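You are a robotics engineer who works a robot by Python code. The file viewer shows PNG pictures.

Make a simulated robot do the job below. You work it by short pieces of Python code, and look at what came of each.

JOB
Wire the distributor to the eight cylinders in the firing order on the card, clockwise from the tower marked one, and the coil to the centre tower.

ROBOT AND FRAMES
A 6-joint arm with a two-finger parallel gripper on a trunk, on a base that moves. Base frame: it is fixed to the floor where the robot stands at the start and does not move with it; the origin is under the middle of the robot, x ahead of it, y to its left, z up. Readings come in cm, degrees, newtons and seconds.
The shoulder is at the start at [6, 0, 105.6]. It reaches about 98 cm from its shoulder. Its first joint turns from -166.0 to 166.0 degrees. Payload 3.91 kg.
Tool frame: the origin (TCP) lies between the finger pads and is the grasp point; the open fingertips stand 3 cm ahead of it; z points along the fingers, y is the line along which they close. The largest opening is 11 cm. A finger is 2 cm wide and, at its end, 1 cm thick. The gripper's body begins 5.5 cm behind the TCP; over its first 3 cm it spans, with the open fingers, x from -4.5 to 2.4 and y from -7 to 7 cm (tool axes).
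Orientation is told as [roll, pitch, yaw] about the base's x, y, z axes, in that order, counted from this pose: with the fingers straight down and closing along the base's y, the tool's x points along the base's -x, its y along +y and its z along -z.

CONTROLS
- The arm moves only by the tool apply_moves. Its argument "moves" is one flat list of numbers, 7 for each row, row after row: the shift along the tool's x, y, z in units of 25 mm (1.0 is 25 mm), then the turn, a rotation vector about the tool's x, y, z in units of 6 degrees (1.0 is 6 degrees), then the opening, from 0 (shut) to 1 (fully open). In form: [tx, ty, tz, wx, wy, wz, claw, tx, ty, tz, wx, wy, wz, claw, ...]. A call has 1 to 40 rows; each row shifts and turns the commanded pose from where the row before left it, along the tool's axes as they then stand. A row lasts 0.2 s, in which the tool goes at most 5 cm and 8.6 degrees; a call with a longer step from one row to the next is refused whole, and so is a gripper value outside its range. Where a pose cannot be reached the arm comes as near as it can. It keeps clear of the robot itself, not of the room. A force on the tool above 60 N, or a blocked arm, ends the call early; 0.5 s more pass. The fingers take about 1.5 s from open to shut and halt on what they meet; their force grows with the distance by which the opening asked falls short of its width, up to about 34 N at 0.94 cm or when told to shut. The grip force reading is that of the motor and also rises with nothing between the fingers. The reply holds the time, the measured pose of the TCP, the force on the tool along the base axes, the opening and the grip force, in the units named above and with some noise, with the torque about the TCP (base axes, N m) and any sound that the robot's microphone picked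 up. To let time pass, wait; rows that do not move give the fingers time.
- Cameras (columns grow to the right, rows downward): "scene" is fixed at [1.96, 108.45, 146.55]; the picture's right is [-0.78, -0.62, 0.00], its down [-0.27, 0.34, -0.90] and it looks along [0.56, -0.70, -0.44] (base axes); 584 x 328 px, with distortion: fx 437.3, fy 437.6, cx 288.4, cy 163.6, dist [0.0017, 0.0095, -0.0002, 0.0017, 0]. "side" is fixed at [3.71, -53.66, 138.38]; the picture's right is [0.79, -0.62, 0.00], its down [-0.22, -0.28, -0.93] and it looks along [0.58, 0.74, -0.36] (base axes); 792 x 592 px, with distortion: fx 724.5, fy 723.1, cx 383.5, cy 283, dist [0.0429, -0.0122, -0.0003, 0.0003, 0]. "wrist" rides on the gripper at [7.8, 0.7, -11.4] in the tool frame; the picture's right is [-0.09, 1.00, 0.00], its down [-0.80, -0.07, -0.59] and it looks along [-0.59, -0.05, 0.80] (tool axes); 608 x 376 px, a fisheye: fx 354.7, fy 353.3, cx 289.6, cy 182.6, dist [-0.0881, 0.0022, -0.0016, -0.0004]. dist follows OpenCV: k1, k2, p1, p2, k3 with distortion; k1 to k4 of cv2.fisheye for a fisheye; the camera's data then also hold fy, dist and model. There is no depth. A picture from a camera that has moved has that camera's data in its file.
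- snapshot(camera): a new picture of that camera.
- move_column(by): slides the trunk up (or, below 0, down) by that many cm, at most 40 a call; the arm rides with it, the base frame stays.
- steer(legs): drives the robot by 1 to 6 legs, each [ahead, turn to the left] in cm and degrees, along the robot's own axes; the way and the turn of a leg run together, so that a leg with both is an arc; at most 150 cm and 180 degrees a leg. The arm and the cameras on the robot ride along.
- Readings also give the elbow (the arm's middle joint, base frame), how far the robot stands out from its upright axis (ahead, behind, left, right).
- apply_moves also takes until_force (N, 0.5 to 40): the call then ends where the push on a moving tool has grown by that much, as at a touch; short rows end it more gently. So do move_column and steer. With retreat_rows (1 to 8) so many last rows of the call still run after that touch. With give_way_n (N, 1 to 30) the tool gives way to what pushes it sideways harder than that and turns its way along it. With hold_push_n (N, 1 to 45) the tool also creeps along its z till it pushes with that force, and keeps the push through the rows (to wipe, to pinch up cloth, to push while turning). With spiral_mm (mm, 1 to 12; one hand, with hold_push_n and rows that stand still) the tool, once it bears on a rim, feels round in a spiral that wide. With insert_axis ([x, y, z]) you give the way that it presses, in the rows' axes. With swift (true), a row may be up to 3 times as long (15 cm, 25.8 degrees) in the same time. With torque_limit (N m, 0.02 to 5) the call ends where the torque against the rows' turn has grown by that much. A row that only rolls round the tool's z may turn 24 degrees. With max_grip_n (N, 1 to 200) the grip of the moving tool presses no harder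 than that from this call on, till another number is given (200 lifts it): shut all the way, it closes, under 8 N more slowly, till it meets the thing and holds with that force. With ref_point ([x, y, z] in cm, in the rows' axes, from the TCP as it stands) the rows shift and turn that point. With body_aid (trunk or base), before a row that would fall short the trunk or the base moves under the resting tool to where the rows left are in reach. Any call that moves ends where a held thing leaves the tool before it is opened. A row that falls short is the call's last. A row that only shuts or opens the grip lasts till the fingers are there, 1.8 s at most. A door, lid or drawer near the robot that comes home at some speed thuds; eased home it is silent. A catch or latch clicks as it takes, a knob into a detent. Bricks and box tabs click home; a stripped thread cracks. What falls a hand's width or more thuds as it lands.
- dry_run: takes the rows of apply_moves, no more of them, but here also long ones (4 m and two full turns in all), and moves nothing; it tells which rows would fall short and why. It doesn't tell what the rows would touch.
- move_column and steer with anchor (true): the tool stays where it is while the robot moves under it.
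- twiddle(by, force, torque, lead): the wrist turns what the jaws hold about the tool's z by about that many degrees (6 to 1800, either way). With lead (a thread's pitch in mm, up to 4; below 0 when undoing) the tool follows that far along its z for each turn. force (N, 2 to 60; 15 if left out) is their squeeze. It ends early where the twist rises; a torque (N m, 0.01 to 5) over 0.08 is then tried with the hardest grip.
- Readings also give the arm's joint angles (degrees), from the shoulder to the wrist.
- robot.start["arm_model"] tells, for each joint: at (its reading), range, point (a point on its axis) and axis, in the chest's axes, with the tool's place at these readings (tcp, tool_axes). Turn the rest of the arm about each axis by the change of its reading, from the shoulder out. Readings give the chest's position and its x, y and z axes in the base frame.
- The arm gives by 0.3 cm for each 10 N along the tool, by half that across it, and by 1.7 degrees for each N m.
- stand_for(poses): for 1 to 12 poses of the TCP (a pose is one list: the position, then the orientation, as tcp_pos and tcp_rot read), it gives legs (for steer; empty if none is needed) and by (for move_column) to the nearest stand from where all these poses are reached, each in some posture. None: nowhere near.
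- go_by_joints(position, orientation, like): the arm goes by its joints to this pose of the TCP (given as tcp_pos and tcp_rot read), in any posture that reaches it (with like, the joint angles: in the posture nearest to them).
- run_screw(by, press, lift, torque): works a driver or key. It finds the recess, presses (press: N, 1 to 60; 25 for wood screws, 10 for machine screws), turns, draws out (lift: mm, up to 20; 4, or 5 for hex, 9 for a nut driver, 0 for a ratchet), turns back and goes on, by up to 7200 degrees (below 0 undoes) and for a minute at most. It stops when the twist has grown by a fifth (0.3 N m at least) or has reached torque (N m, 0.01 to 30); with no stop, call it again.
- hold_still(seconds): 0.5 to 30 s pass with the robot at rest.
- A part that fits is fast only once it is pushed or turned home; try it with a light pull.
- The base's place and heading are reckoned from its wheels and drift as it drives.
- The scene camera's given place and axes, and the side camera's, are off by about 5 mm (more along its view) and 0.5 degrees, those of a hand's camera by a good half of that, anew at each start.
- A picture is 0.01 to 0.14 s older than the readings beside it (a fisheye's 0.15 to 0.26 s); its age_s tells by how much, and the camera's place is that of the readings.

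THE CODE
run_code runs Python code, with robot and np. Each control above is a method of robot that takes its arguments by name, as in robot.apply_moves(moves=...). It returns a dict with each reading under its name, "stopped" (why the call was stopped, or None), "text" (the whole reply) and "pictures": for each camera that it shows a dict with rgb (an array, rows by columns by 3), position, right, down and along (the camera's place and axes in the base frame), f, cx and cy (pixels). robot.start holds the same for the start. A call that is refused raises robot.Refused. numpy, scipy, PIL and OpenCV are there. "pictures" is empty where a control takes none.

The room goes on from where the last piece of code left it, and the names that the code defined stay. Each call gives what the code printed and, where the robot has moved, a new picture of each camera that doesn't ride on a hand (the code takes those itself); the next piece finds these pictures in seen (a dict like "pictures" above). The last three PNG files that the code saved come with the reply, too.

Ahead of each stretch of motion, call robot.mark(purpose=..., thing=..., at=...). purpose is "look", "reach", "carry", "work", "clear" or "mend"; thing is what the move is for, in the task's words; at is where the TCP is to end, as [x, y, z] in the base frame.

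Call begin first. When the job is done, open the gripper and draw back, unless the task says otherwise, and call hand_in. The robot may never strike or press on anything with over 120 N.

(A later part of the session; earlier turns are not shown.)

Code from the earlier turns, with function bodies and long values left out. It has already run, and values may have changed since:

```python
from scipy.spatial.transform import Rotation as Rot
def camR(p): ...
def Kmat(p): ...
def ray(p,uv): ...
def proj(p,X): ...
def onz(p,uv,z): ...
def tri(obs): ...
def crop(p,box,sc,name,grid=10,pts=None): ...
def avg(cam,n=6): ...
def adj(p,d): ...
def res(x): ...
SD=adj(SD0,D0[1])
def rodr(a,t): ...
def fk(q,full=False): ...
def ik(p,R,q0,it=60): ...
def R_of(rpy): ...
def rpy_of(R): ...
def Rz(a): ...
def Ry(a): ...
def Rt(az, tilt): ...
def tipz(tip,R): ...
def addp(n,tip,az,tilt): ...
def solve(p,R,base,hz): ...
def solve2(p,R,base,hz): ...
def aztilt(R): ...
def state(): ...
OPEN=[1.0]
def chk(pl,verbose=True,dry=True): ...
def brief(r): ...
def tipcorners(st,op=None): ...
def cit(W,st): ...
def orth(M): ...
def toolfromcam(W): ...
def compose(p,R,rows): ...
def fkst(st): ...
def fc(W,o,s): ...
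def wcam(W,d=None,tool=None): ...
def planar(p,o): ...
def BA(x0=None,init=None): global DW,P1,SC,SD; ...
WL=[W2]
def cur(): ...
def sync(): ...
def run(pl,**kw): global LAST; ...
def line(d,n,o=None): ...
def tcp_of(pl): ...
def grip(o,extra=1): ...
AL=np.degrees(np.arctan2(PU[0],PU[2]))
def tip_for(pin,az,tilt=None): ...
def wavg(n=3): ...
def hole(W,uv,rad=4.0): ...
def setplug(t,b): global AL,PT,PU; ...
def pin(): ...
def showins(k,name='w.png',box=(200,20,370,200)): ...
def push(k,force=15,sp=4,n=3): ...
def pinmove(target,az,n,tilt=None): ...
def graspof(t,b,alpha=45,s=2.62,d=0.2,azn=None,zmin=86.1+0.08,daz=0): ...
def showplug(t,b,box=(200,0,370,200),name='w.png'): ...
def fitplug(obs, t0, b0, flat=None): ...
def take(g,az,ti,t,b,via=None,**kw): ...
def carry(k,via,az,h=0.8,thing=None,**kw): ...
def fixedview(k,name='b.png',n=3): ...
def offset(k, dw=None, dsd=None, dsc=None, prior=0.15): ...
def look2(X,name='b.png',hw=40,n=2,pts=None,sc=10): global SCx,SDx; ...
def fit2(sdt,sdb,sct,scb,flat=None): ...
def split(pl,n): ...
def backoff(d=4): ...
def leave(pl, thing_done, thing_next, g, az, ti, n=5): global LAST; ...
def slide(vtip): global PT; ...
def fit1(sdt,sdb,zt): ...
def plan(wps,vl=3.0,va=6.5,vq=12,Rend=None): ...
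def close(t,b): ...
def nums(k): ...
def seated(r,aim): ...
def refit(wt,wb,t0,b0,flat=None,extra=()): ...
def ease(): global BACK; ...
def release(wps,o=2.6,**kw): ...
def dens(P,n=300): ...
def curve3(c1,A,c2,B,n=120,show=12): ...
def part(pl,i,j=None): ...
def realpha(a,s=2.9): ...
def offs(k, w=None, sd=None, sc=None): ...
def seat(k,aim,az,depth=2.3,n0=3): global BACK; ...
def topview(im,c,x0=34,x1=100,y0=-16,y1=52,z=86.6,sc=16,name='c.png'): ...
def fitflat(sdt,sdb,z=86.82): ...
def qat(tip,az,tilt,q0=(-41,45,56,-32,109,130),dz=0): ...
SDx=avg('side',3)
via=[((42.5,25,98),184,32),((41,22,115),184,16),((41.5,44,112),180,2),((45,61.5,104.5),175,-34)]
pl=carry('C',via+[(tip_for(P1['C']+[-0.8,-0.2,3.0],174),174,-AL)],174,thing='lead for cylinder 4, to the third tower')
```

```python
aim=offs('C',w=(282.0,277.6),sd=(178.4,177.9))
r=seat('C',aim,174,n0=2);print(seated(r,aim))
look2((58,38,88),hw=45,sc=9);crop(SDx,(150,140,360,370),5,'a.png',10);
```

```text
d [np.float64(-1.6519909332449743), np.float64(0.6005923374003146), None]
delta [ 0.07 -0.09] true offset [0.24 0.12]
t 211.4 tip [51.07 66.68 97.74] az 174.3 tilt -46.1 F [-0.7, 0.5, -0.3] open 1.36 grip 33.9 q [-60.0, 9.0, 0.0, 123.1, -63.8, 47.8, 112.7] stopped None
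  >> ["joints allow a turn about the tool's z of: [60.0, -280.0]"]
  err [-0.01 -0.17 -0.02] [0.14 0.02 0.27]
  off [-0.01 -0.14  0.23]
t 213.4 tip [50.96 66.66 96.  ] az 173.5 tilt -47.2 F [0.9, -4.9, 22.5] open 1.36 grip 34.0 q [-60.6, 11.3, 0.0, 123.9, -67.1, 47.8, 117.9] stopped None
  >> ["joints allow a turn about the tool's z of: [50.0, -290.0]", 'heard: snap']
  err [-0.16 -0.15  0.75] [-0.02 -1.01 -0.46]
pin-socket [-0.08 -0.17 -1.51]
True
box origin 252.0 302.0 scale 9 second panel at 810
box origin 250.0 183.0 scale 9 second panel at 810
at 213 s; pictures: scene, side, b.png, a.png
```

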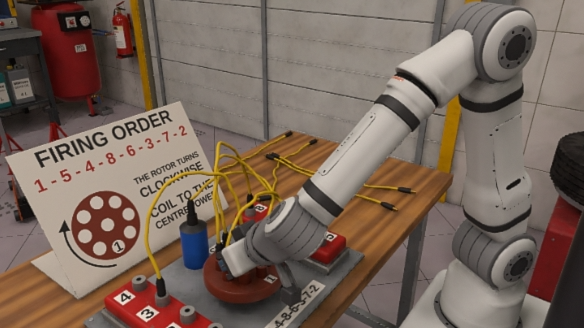

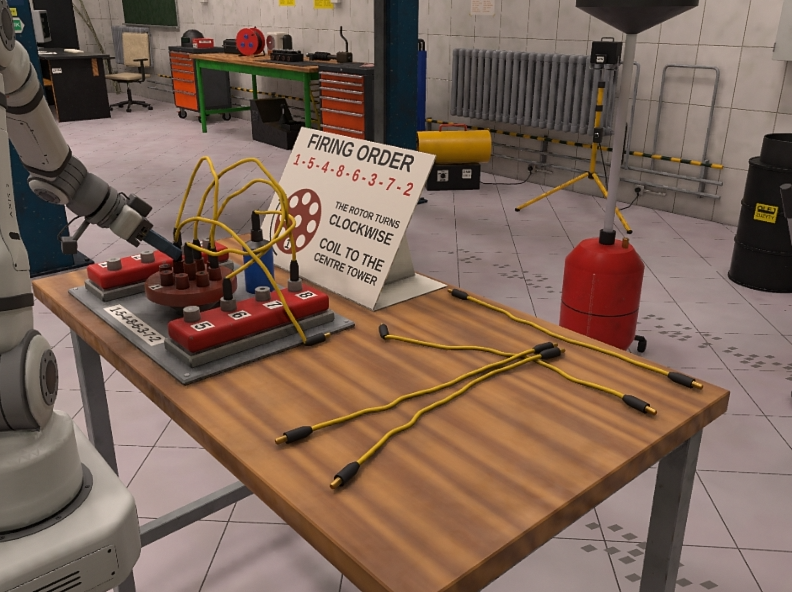

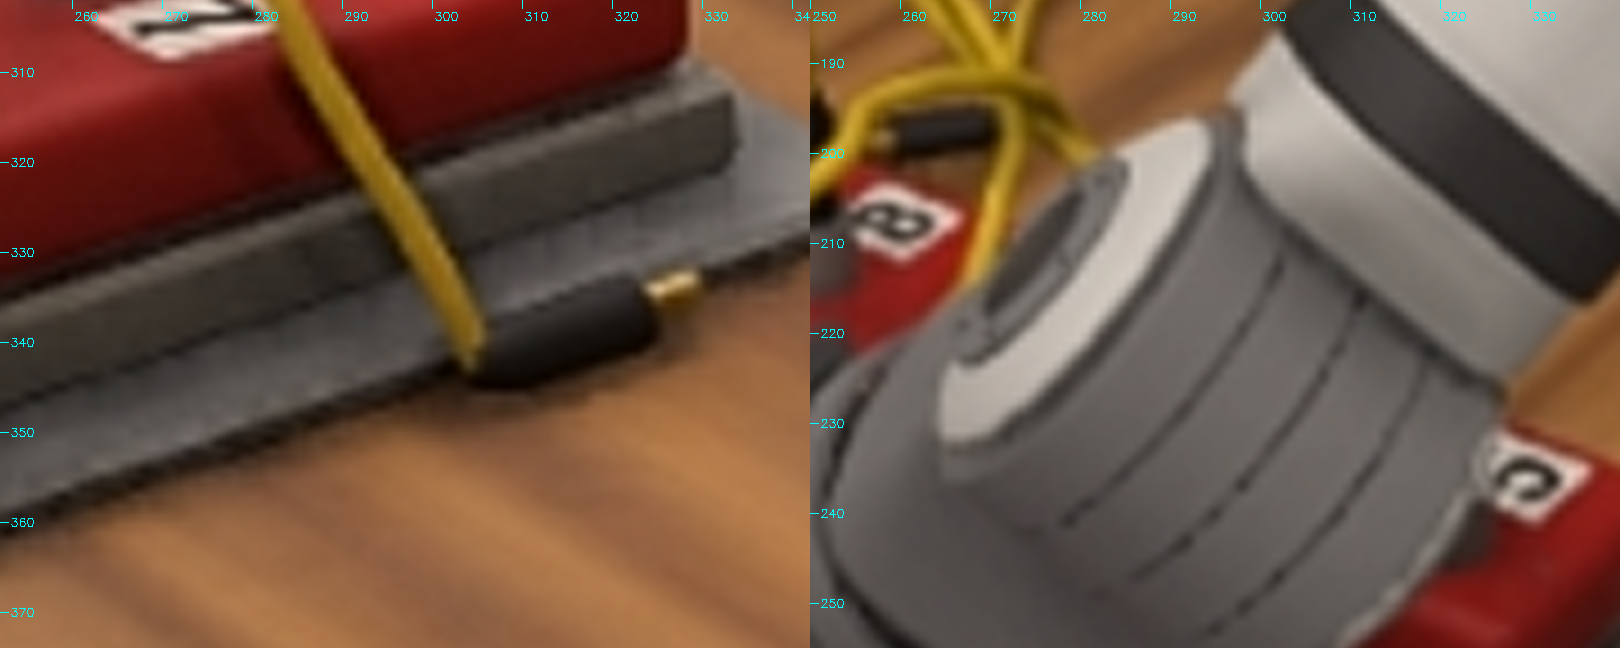

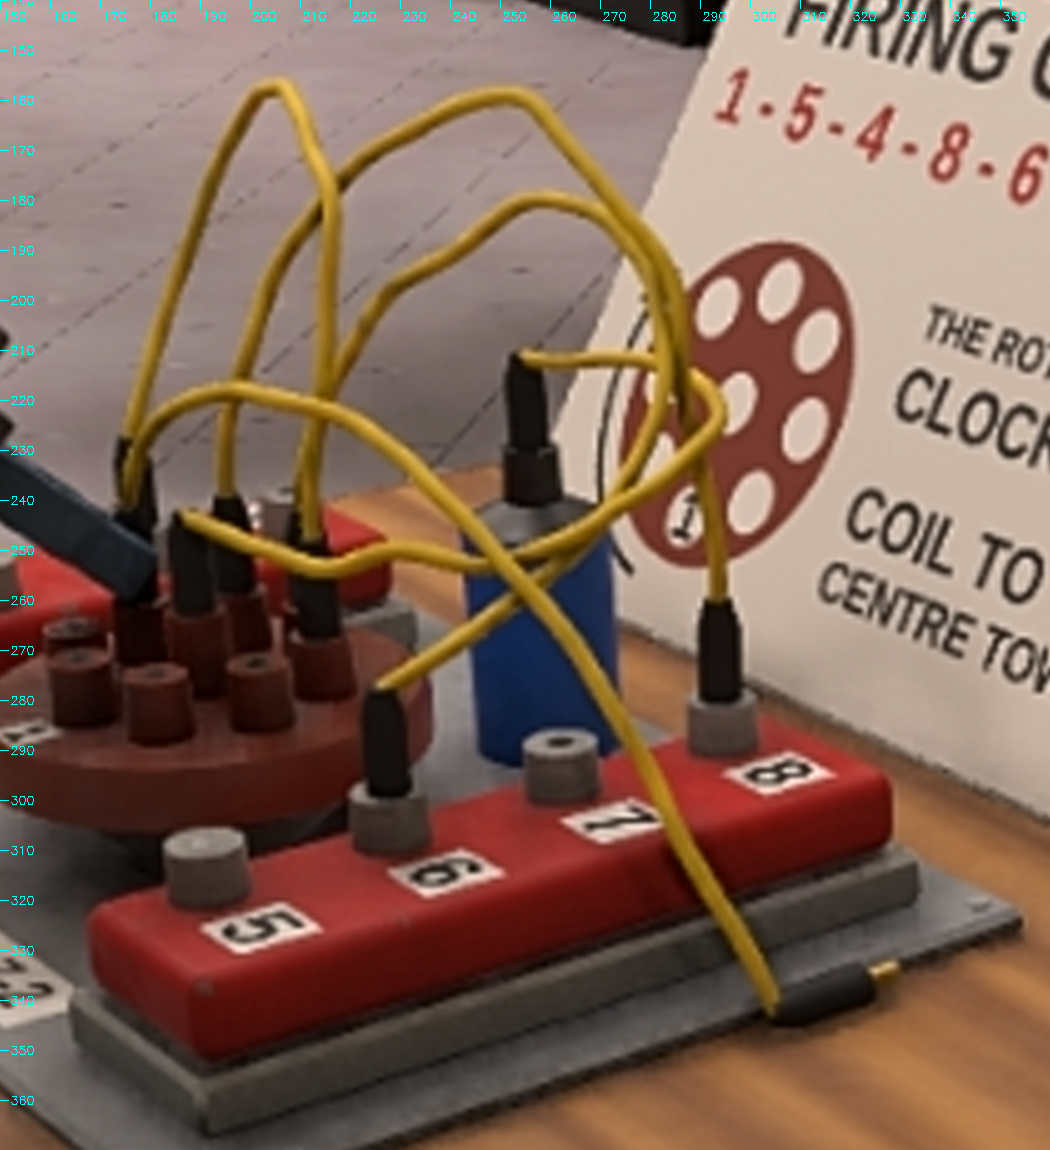

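```python
t,b=fitflat((329.4,333.9),(304.3,342.4))
print('plate top edge',[onz(SD,p,86.6).round(2).tolist() for p in ((255,358.8),(300,342.6),(338,329.3))])
print('bank top edge',[onz(SD,p,92.0).round(2).tolist() for p in ((192,337),(326,295))])
print('grey step',[onz(SD,p,88.4).round(2).tolist() for p in ((191,358.5),(333,313))],[onz(SD,p,86.6).round(2).tolist() for p in ((191,366),(333,320.5))])
for az in (14,18,22,26,30):
    print(az,[qat((61.3,36.5,86.7),az,ti,q0=(-5,25,115,0,30,150))[0].tolist() for ti in (22,28)])
```

```text
tip [64.25 38.23 86.8 ] back [59.29 38.06 86.84] res [-0.1  0.2  0.1 -0.2 -0.   0.   0.3]
plate top edge [[50.41, 38.24, 86.6], [58.93, 38.83, 86.6], [66.7, 39.25, 86.6]]
bank top edge [[41.7, 40.66, 92.0], [66.42, 42.19, 92.0]]
grey step [[41.36, 41.05, 88.4], [67.64, 42.04, 88.4]] [[41.66, 42.12, 86.6], [68.09, 42.78, 86.6]]
14 [[-0.0, 12.0, 130.0, 16.0, 17.0, 154.0], [0.0, 11.0, 134.0, 39.0, 10.0, 130.0]]
18 [[1.0, 13.0, 130.0, 21.0, 18.0, 144.0], [2.0, 11.0, 134.0, 46.0, 12.0, 119.0]]
22 [[1.0, 13.0, 129.0, 25.0, 19.0, 136.0], [3.0, 12.0, 133.0, 50.0, 14.0, 110.0]]
26 [[2.0, 13.0, 129.0, 28.0, 21.0, 128.0], [4.0, 12.0, 133.0, 52.0, 16.0, 104.0]]
30 [[3.0, 13.0, 128.0, 31.0, 22.0, 121.0], [5.0, 13.0, 132.0, 53.0, 19.0, 98.0]]
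at 213 s; pictures: none, as the robot has not moved
```

```python
g,az,ti=graspof(t,b,65,azn=10,daz=14)
pl=release([backoff(4),((45,63,106),165,-38,2.6),((46,49,110),110,-10),((54,37,101),40,16),(g+[-0.7,-0.5,3.2],az,ti)],o=2.3)
txt=robot.dry_run(moves=pl['rows'][:40].ravel().tolist())['text'];print(txt,len(pl['rows']))
if 'every row' in txt:
    r=leave(pl,'lead for cylinder 4, plug in the third tower','lead for cylinder 4, free end',g,az,ti)
    WL[0]=wavg(2);showplug(t,b,(180,0,390,200));look2((60,38,90),hw=50,sc=8)
```

```text
grasp [61.63 38.14 86.62] az 16.0 tilt 24.5 pitch 0.5 depth 0.20
rows 32 qmin [-65.  -9. 109. -67.  19.  96.] qmax [  2.  11. 130.  17.  80. 152.] maxstep [4. 3. 2. 7. 7. 6.] end [ -1.   8. 130.  17.  19. 152.] ikerr 0.000
every row is in reach 35
t 221.5 tip [60.78 37.48 89.76] az 15.5 tilt 24.5 F [0.2, -0.7, 0.6] open 2.55 grip 0.0 q [-1.2, 7.4, 0.0, 130.8, 17.0, 18.6, 152.3] stopped None
  >> ["joints allow a turn about the tool's z of: [20.0, -320.0]"]
  err [-0.16 -0.15 -0.06] [-0.04 -0.02 -0.53]
proj [[286.0, 62.4], [271.6, 153.7]]
box origin 258.0 283.0 scale 8 second panel at 800
box origin 239.0 169.0 scale 8 second panel at 800
at 222 s; pictures: scene, side, w.png, b.png
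```

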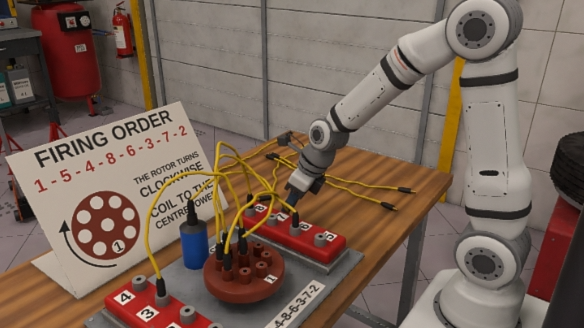

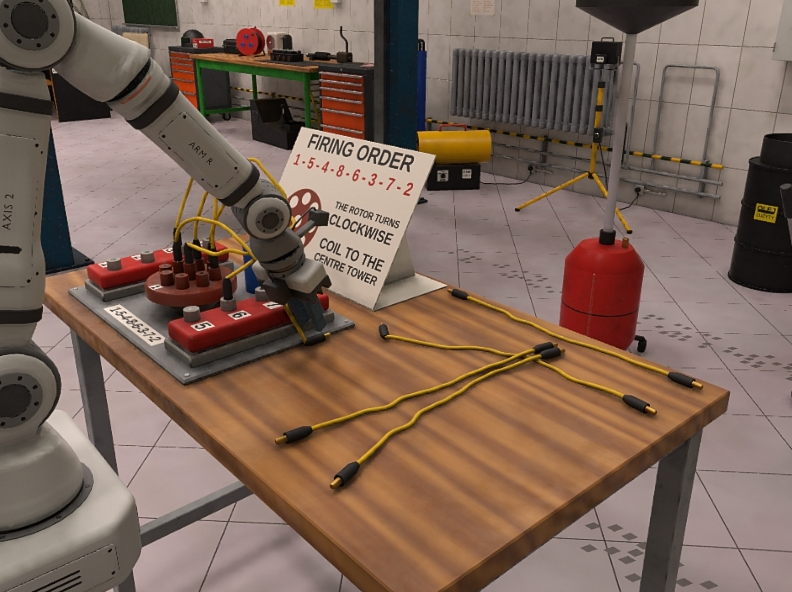

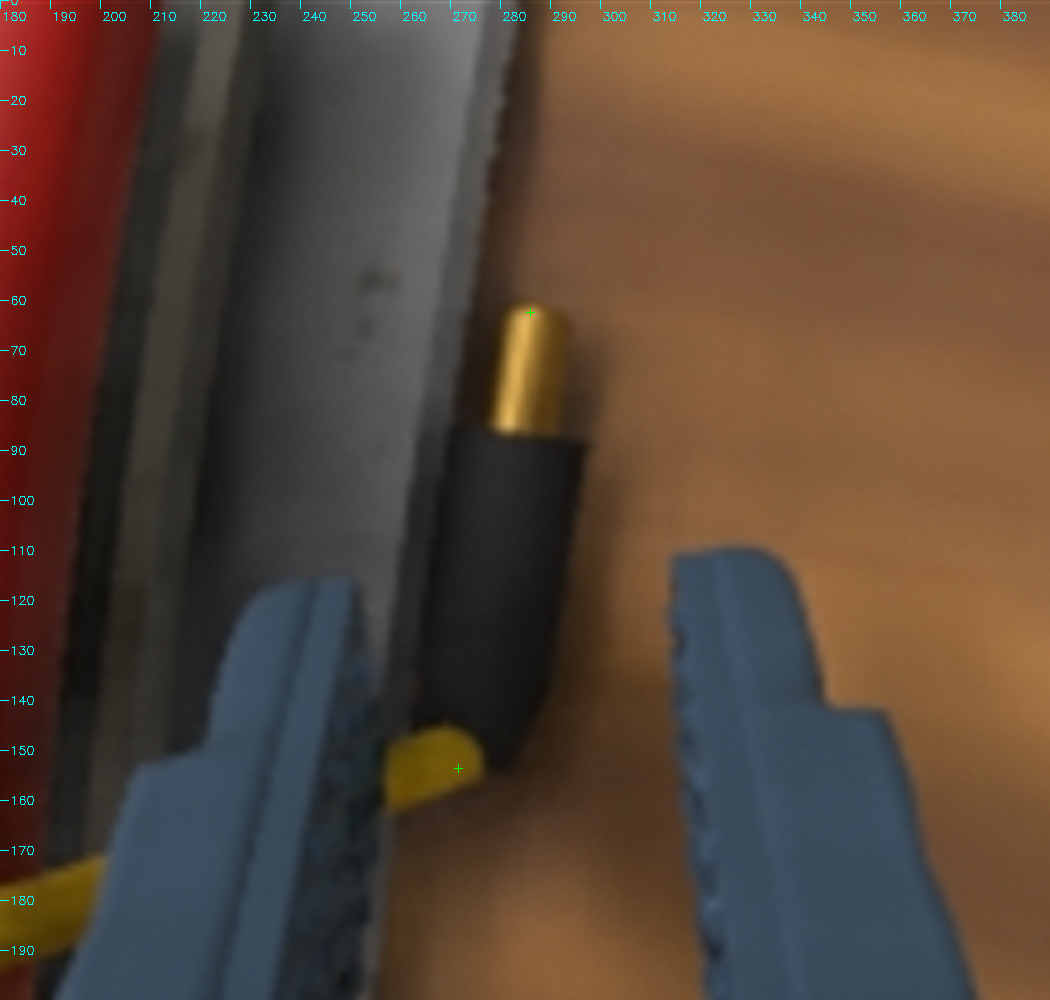

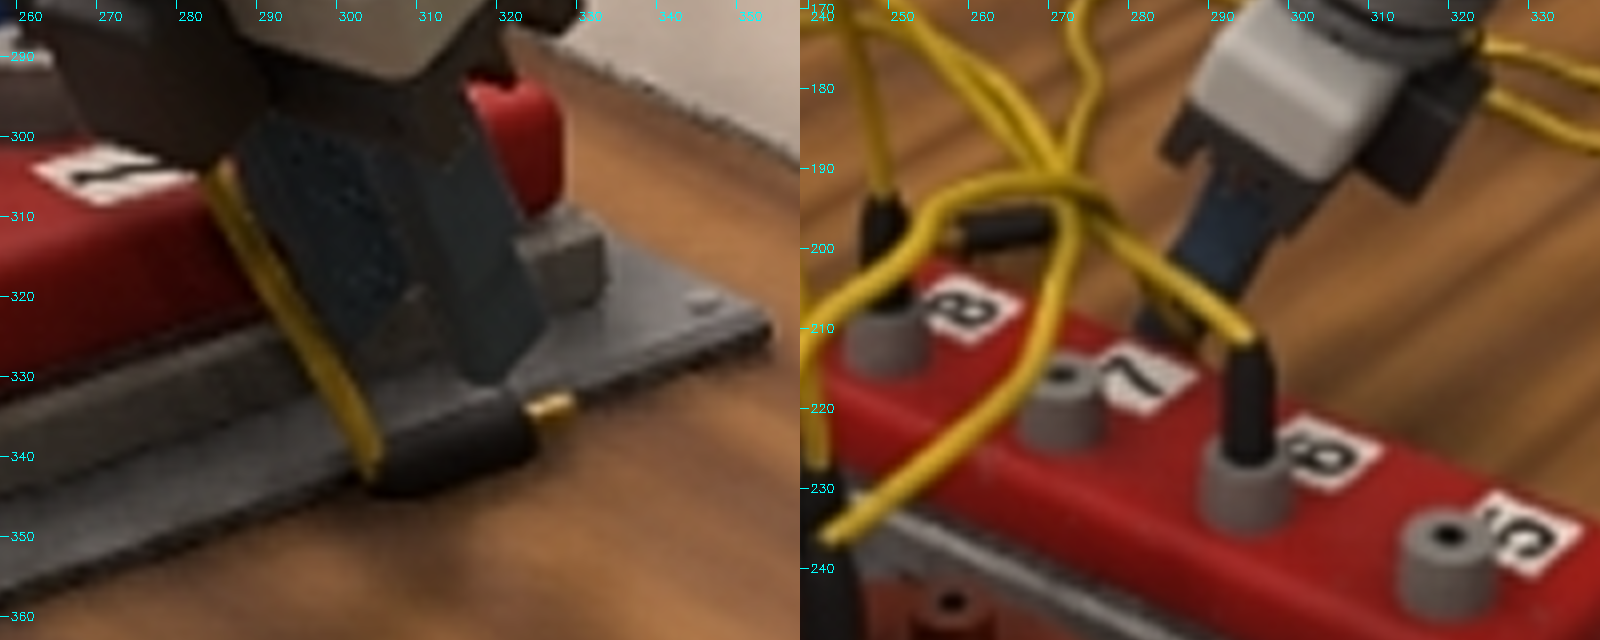

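```python
t,b=refit((287.3,61.3),(272.6,152.6),t,b,flat=0.1)
c=wcam(WL[0]);print('edge',[onz(c,p,86.3).round(2).tolist() for p in ((283,2),(272,80))],[onz(c,p,86.6).round(2).tolist() for p in ((276,2),(265,80))])
g,az,ti=graspof(t,b,65,azn=10,daz=0,s=2.7);az=13
sh=np.array([0.1,-1.9,0]);up=np.array([0,0,0.58])
pl=plan([(g+[0,-0.05,1.3],az,ti),(g+up+[0,-0.1,0],az,ti),(g+up+sh,az,ti),(g+sh,az,ti)],vl=0.9);chk(pl)
```

```text
tip [64.32 38.17 86.8 ] back [59.36 38.01 86.84] off [-0.06  0.04  0.  ] res [-0.   0.  -0.  -0.  -0.   0.2  0.2 -0.2 -0.  -0.3  0.2  0.   0.   0.3]
edge [[67.85, 39.12, 86.3], [63.2, 38.82, 86.3]] [[67.7, 39.46, 86.6], [63.12, 39.16, 86.6]]
grasp [61.62 38.09 86.62] az 1.9 tilt 24.5 pitch 0.5 depth 0.20
rows 8 qmin [ -3.   7. 130.  14.  14. 149.] qmax [  0.  12. 131.  21.  19. 158.] maxstep [1. 1. 0. 2. 1. 3.] end [  0.  12. 131.  21.  14. 149.] ikerr 0.000
every row is in reach
at 222 s; pictures: scene, side
```

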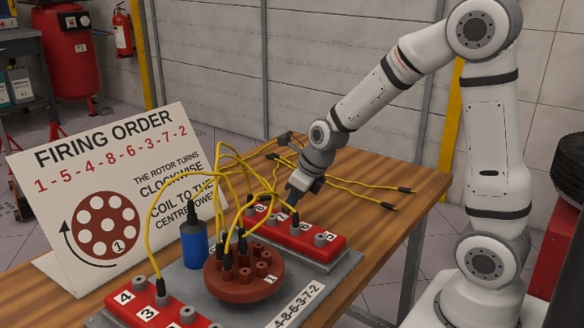

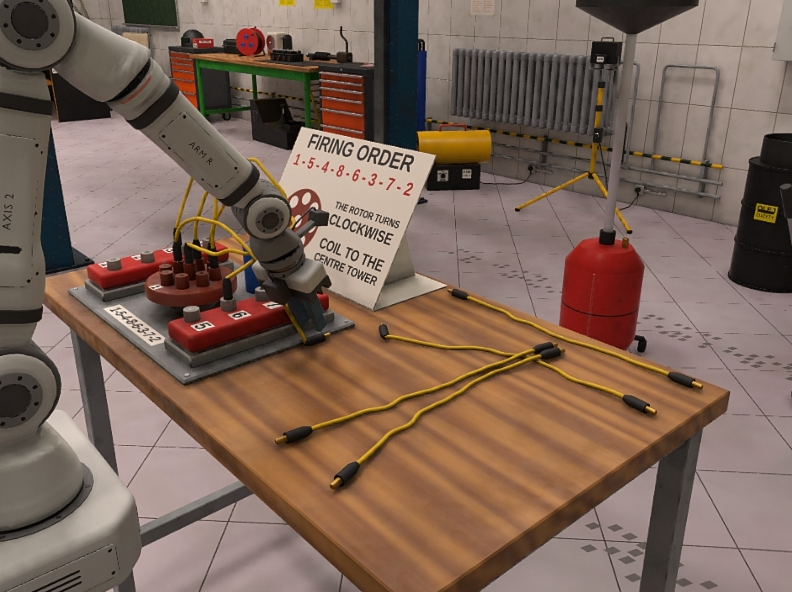

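```python
def rows_to(pts,az,ti,o=None):
    pp,RR=cur();rows=[];out=[];R=Rt(az,ti);o=OPEN[0] if o is None else o/11
    for tip in pts:
        p=np.array(tip)-3*R[:,2];rows.append(np.r_[RR.T@(p-pp)/2.5,np.degrees(Rot.from_matrix(RR.T@R).as_rotvec())/6,o]);pp,RR=p,R;out.append((p,R))
    return dict(rows=np.array(rows),poses=out,az=az,o=o)
sh=np.array([0.1,-2.1,0])
pts=[g+[-0.4,-0.2,2.4],g+[-0.1,0,1.4],g+[0,0,0.7],g+[0,-0.2,0.56],g+[0,-0.9,0.56],g+[0.05,-1.6,0.55],g+sh+[0,0,0.45],g+sh+[0,0,0.15],g+sh,g+sh]
robot.mark(purpose='reach',thing='lead for cylinder 4, free end',at=(g+sh-3*Rt(az,ti)[:,2]).tolist())
r=run(rows_to(pts,az,ti),until_force=5)
WL[0]=wavg(2);showplug(t+sh,b+sh,(180,0,390,200));look2((61,37,88),hw=30,sc=13)
```

```text
t 223.7 tip [61.47 38.2  87.39] az 13.4 tilt 24.6 F [-0.5, -0.8, 0.9] open 2.54 grip 0.2 q [-2.5, 11.0, 0.0, 131.0, 16.4, 14.3, 155.6] stopped stopped in row 5: the force on the tool changed by as much as was asked; the commanded pose now lies on the row's line, as far along as the tool got
  >> ["joints allow a turn about the tool's z of: [20.0, -330.0]", "stopped in row 5: the force on the tool changed by as much as was asked; the commanded pose now lies on the row's line, as far along as the tool got"]
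proj [[340.9, 76.6], [327.0, 181.4]]
box origin 287.0 311.0 scale 13 second panel at 780
box origin 258.0 189.0 scale 13 second panel at 780
at 224 s; pictures: scene, side, w.png, b.png
```

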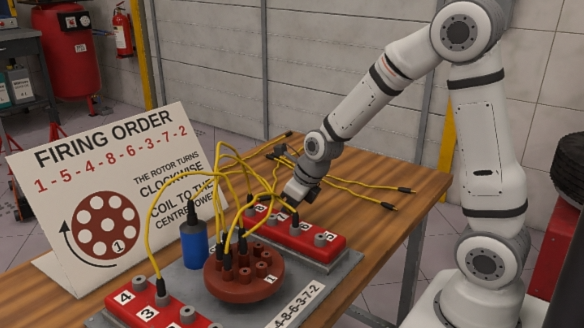

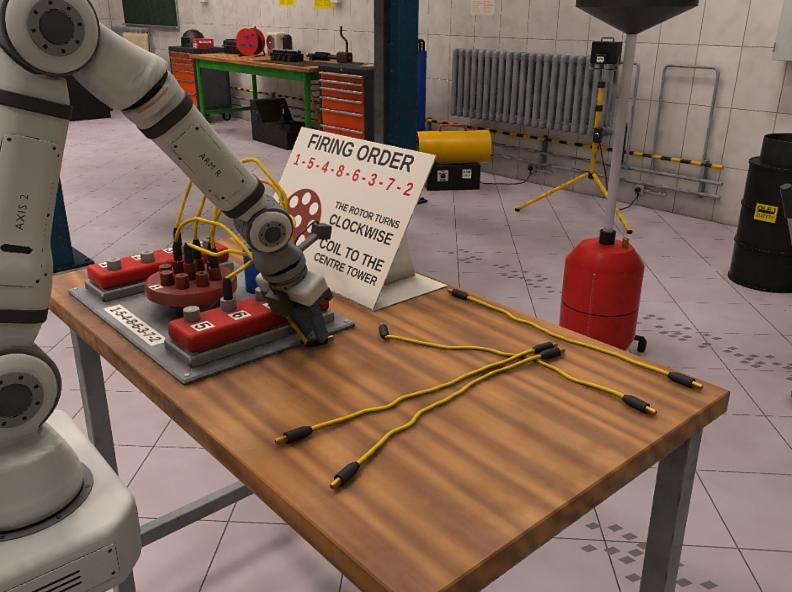

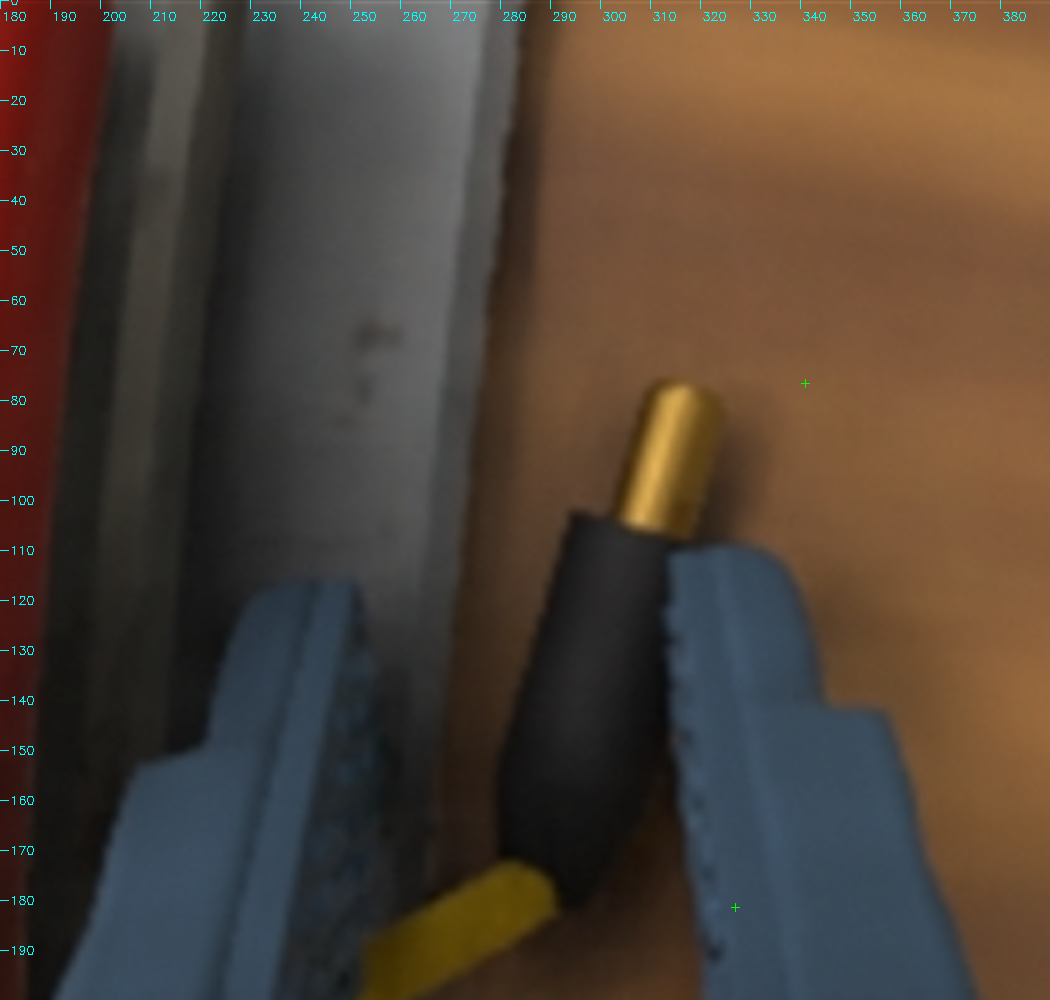

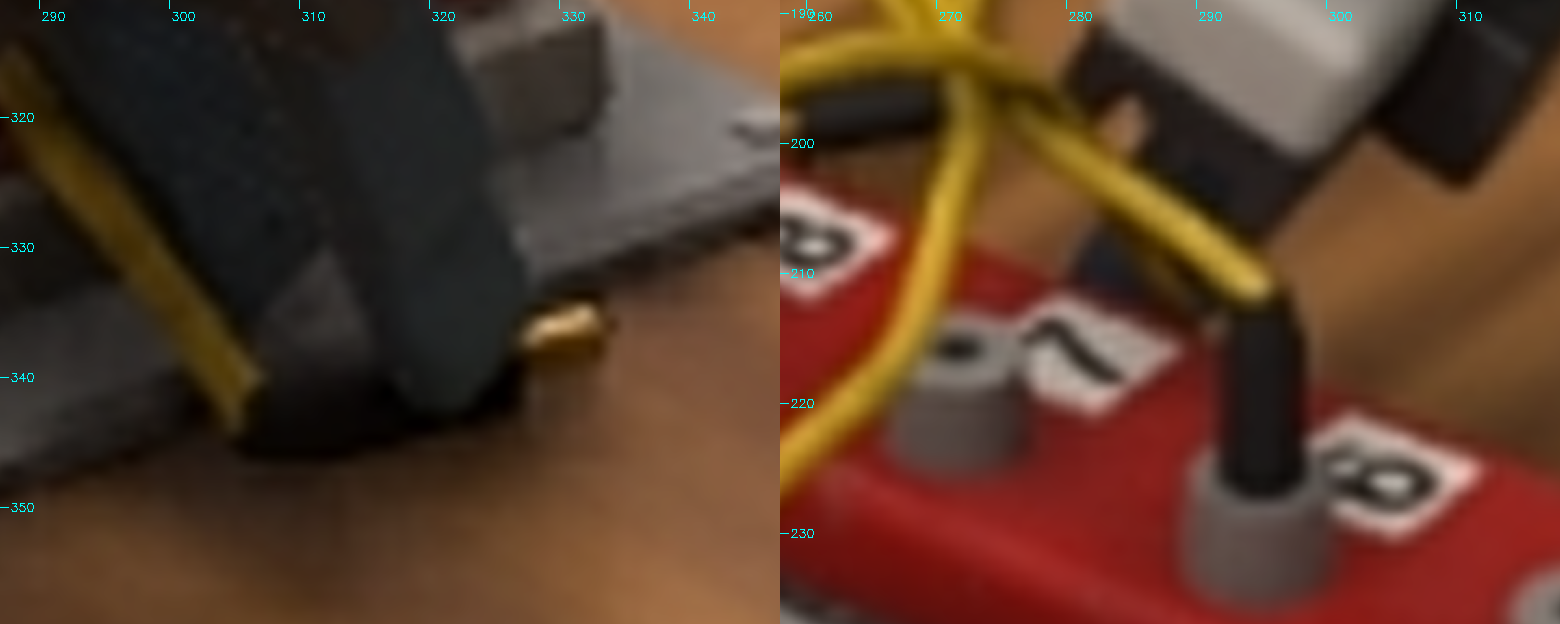

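```python
c=wcam(WL[0]);t=onz(c,(317.3,76.5),86.82);b=onz(c,(289,180),86.82);print(t,b,np.linalg.norm(t-b))
tip=state()[0];gf=np.array([61.7,36.0,86.62])
pts=[tip+[0,-0.4,0],tip+[0.1,-1.2,0],gf+[0,0.2,0.7],gf+[0,0,0.4],gf+[0,0,0.1],gf,gf]
r=run(rows_to(pts,az,ti),until_force=6)
WL[0]=wavg(2);showplug(t,b,(180,0,390,200));look2((61,37,88),hw=30,sc=13)
```

```text
[64.23 37.15 86.82] [59.23 37.68 86.82] 5.028930391440882
t 224.7 tip [61.57 38.19 87.46] az 12.9 tilt 24.6 F [0.7, -0.3, 4.0] open 2.54 grip 0.4 q [-2.5, 10.9, 0.0, 131.1, 15.9, 14.2, 156.5] stopped stopped in row 2: the force on the tool changed by as much as was asked; the commanded pose now lies on the row's line, as far along as the tool got
  >> ["joints allow a turn about the tool's z of: [10.0, -330.0]", "stopped in row 2: the force on the tool changed by as much as was asked; the commanded pose now lies on the row's line, as far along as the tool got"]
proj [[316.4, 78.3], [289.3, 181.7]]
box origin 287.0 311.0 scale 13 second panel at 780
box origin 258.0 189.0 scale 13 second panel at 780
at 225 s; pictures: scene, side, w.png, b.png
```

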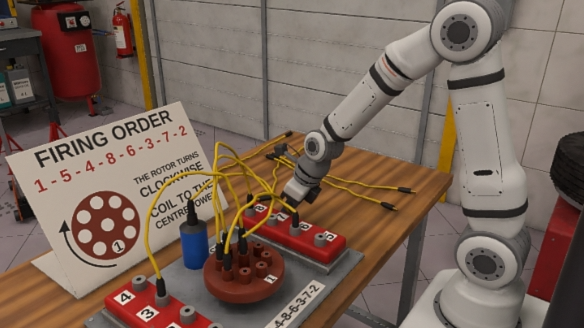

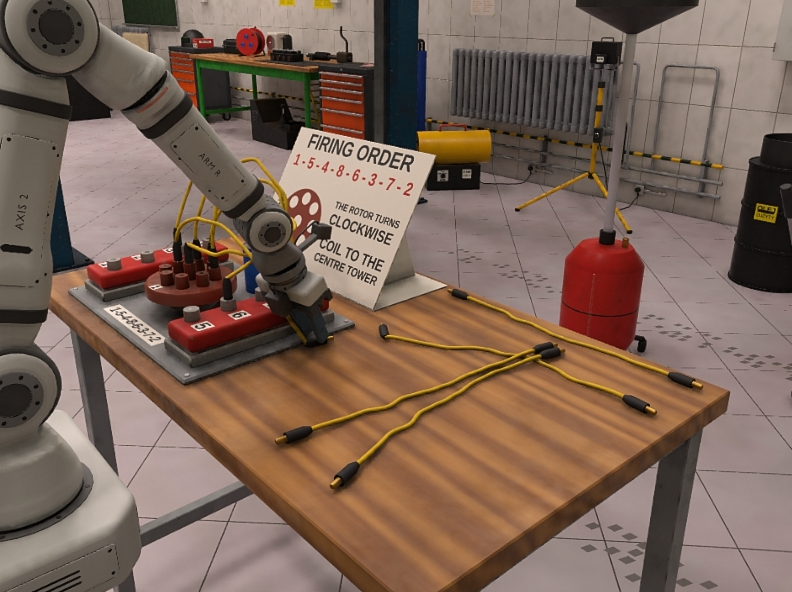

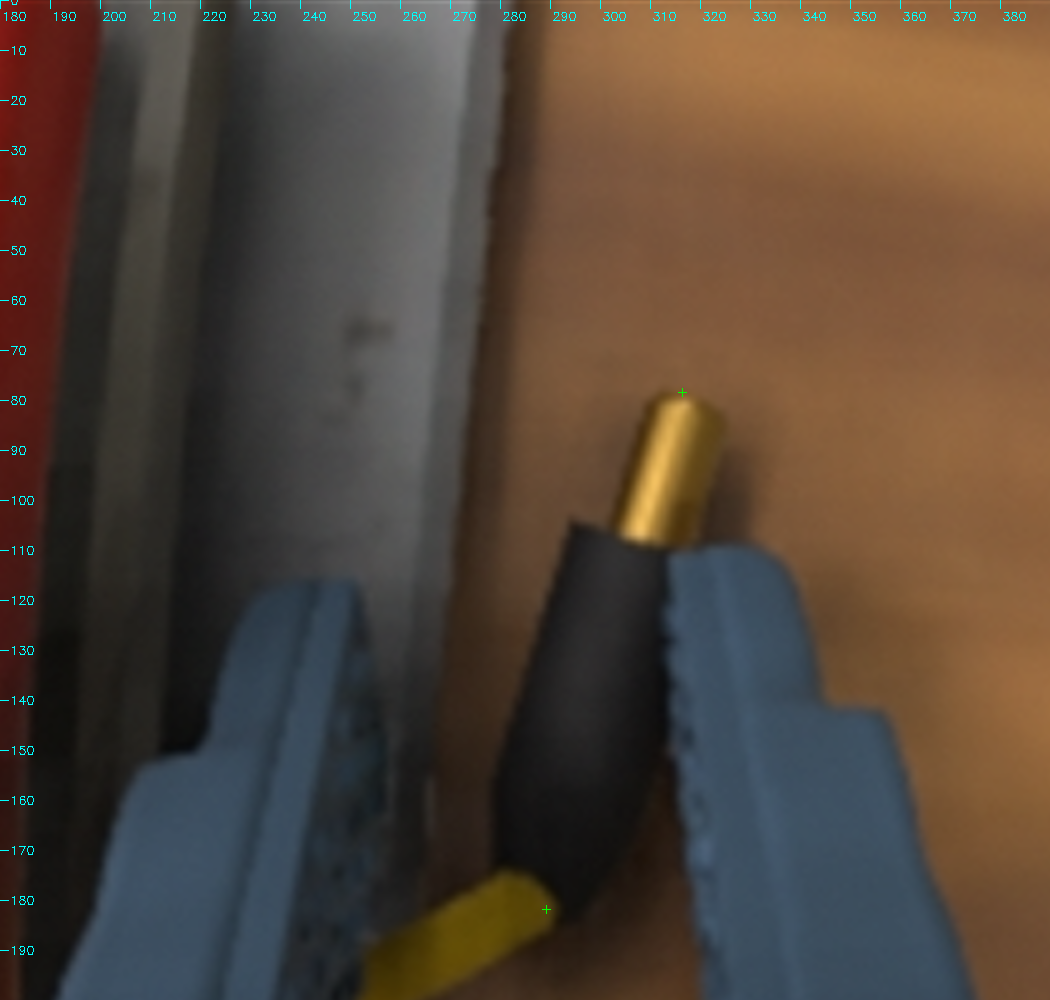

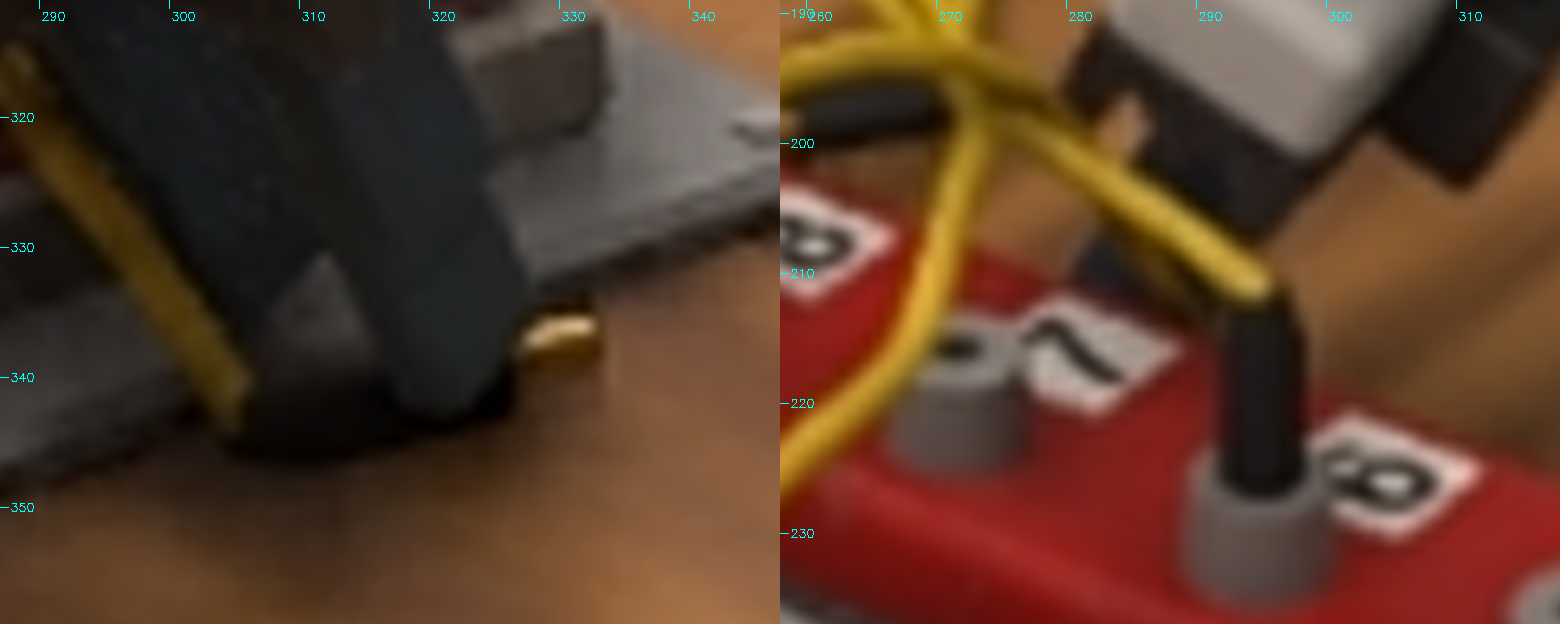

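```python
robot.mark(purpose='mend',thing='lead for cylinder 4, free end',at=(gf-3*Rt(az,ti)[:,2]).tolist())
tip=state()[0]
pts=[tip+[0,0,0.45],tip+[0,-0.8,0.45],tip+[0,-1.3,0.0],gf+[0,0.3,0.75],gf+[0,0,0.6],gf+[0,0,0.3],gf+[0,0,0.15],gf+[0,0,0.15]]
r=run(rows_to(pts,az,ti),until_force=6)
WL[0]=wavg(2);showplug(t,b,(180,0,390,200));look2((61,37,88),hw=30,sc=13)
```

```text
t 226.2 tip [61.51 36.89 87.42] az 12.9 tilt 24.5 F [1.0, 0.9, 1.6] open 2.54 grip 0.1 q [-0.8, 10.9, 0.0, 131.2, 18.6, 14.5, 152.3] stopped stopped in row 4: the force on the tool changed by as much as was asked; the commanded pose now lies on the row's line, as far along as the tool got
  >> ["joints allow a turn about the tool's z of: [20.0, -320.0]", "stopped in row 4: the force on the tool changed by as much as was asked; the commanded pose now lies on the row's line, as far along as the tool got"]
proj [[288.5, 73.0], [262.0, 176.6]]
box origin 287.0 311.0 scale 13 second panel at 780
box origin 258.0 189.0 scale 13 second panel at 780
at 226 s; pictures: scene, side, w.png, b.png
```

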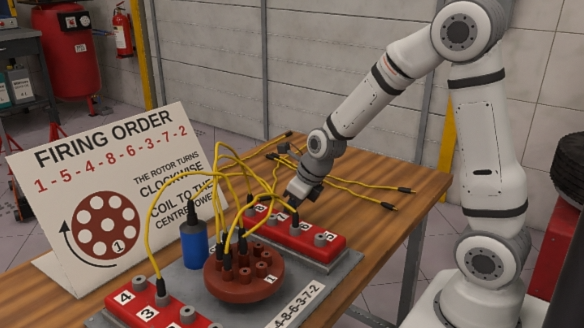

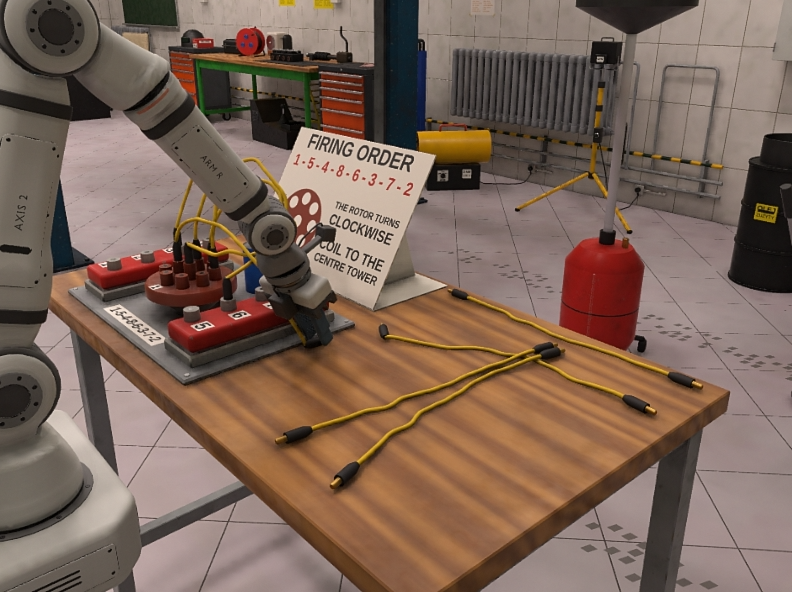

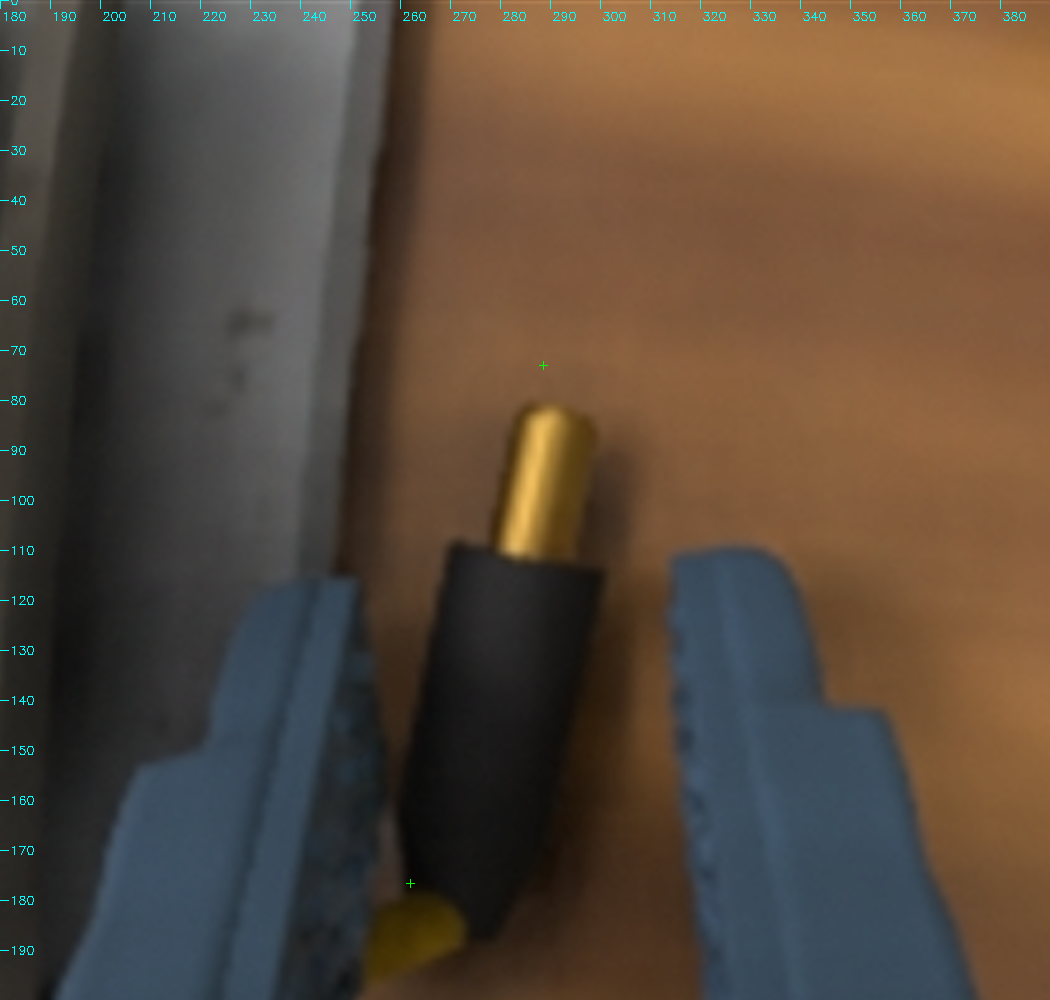

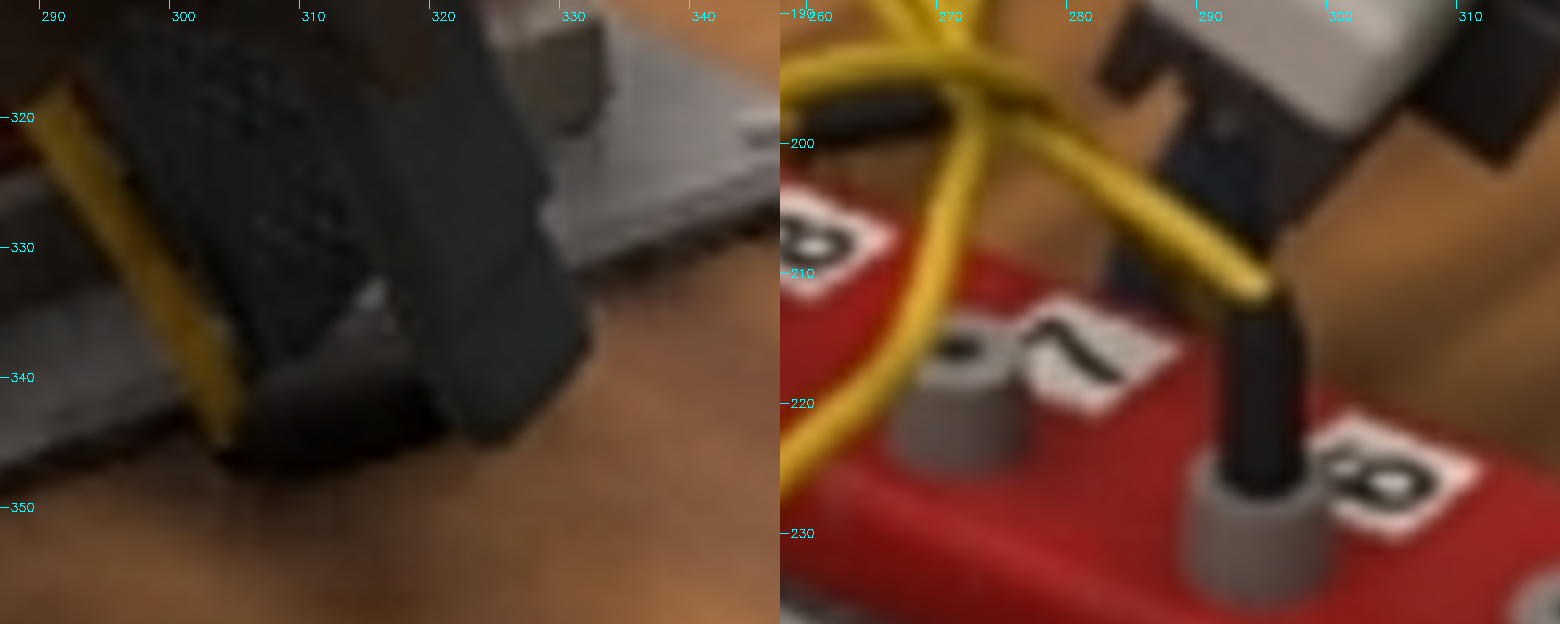

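```python
c=wcam(WL[0]);t=onz(c,(290.5,80.5),86.82);b=onz(c,(271,188),86.82);print(t,b,np.linalg.norm(t-b),'edge',onz(c,(248,110),86.6))
tip=state()[0];gf=np.array([t[0]-2.62,35.65,86.62]);print(gf)
pts=[tip+[0,0,0.25],tip+[0,-0.5,0.25],[gf[0],gf[1]+0.2,tip[2]+0.22],[gf[0],gf[1],tip[2]+0.1],gf+[0,0,0.5],gf+[0,0,0.2],gf+[0,0,0.1],gf+[0,0,0.1]]
r=run(rows_to(pts,az,ti),until_force=6)
WL[0]=wavg(2);showplug(t,b,(180,0,390,200));look2((61,37,88),hw=30,sc=13)
```

```text
[63.89 37.01 86.82] [58.75 37.19 86.82] 5.14526363210397 edge [62.25 38.79 86.6 ]
[61.27 35.65 86.62]
t 227.9 tip [61.21 35.74 87.62] az 12.9 tilt 24.7 F [0.1, -0.3, 1.3] open 2.56 grip 0.3 q [1.1, 10.2, 0.0, 131.7, 21.1, 15.1, 148.2] stopped stopped in row 6: the force on the tool changed by as much as was asked; the commanded pose now lies on the row's line, as far along as the tool got
  >> ["joints allow a turn about the tool's z of: [20.0, -320.0]", "stopped in row 6: the force on the tool changed by as much as was asked; the commanded pose now lies on the row's line, as far along as the tool got"]
proj [[267.1, 71.5], [248.5, 177.5]]
box origin 287.0 311.0 scale 13 second panel at 780
box origin 258.0 189.0 scale 13 second panel at 780
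at 228 s; pictures: scene, side, w.png, b.png
```

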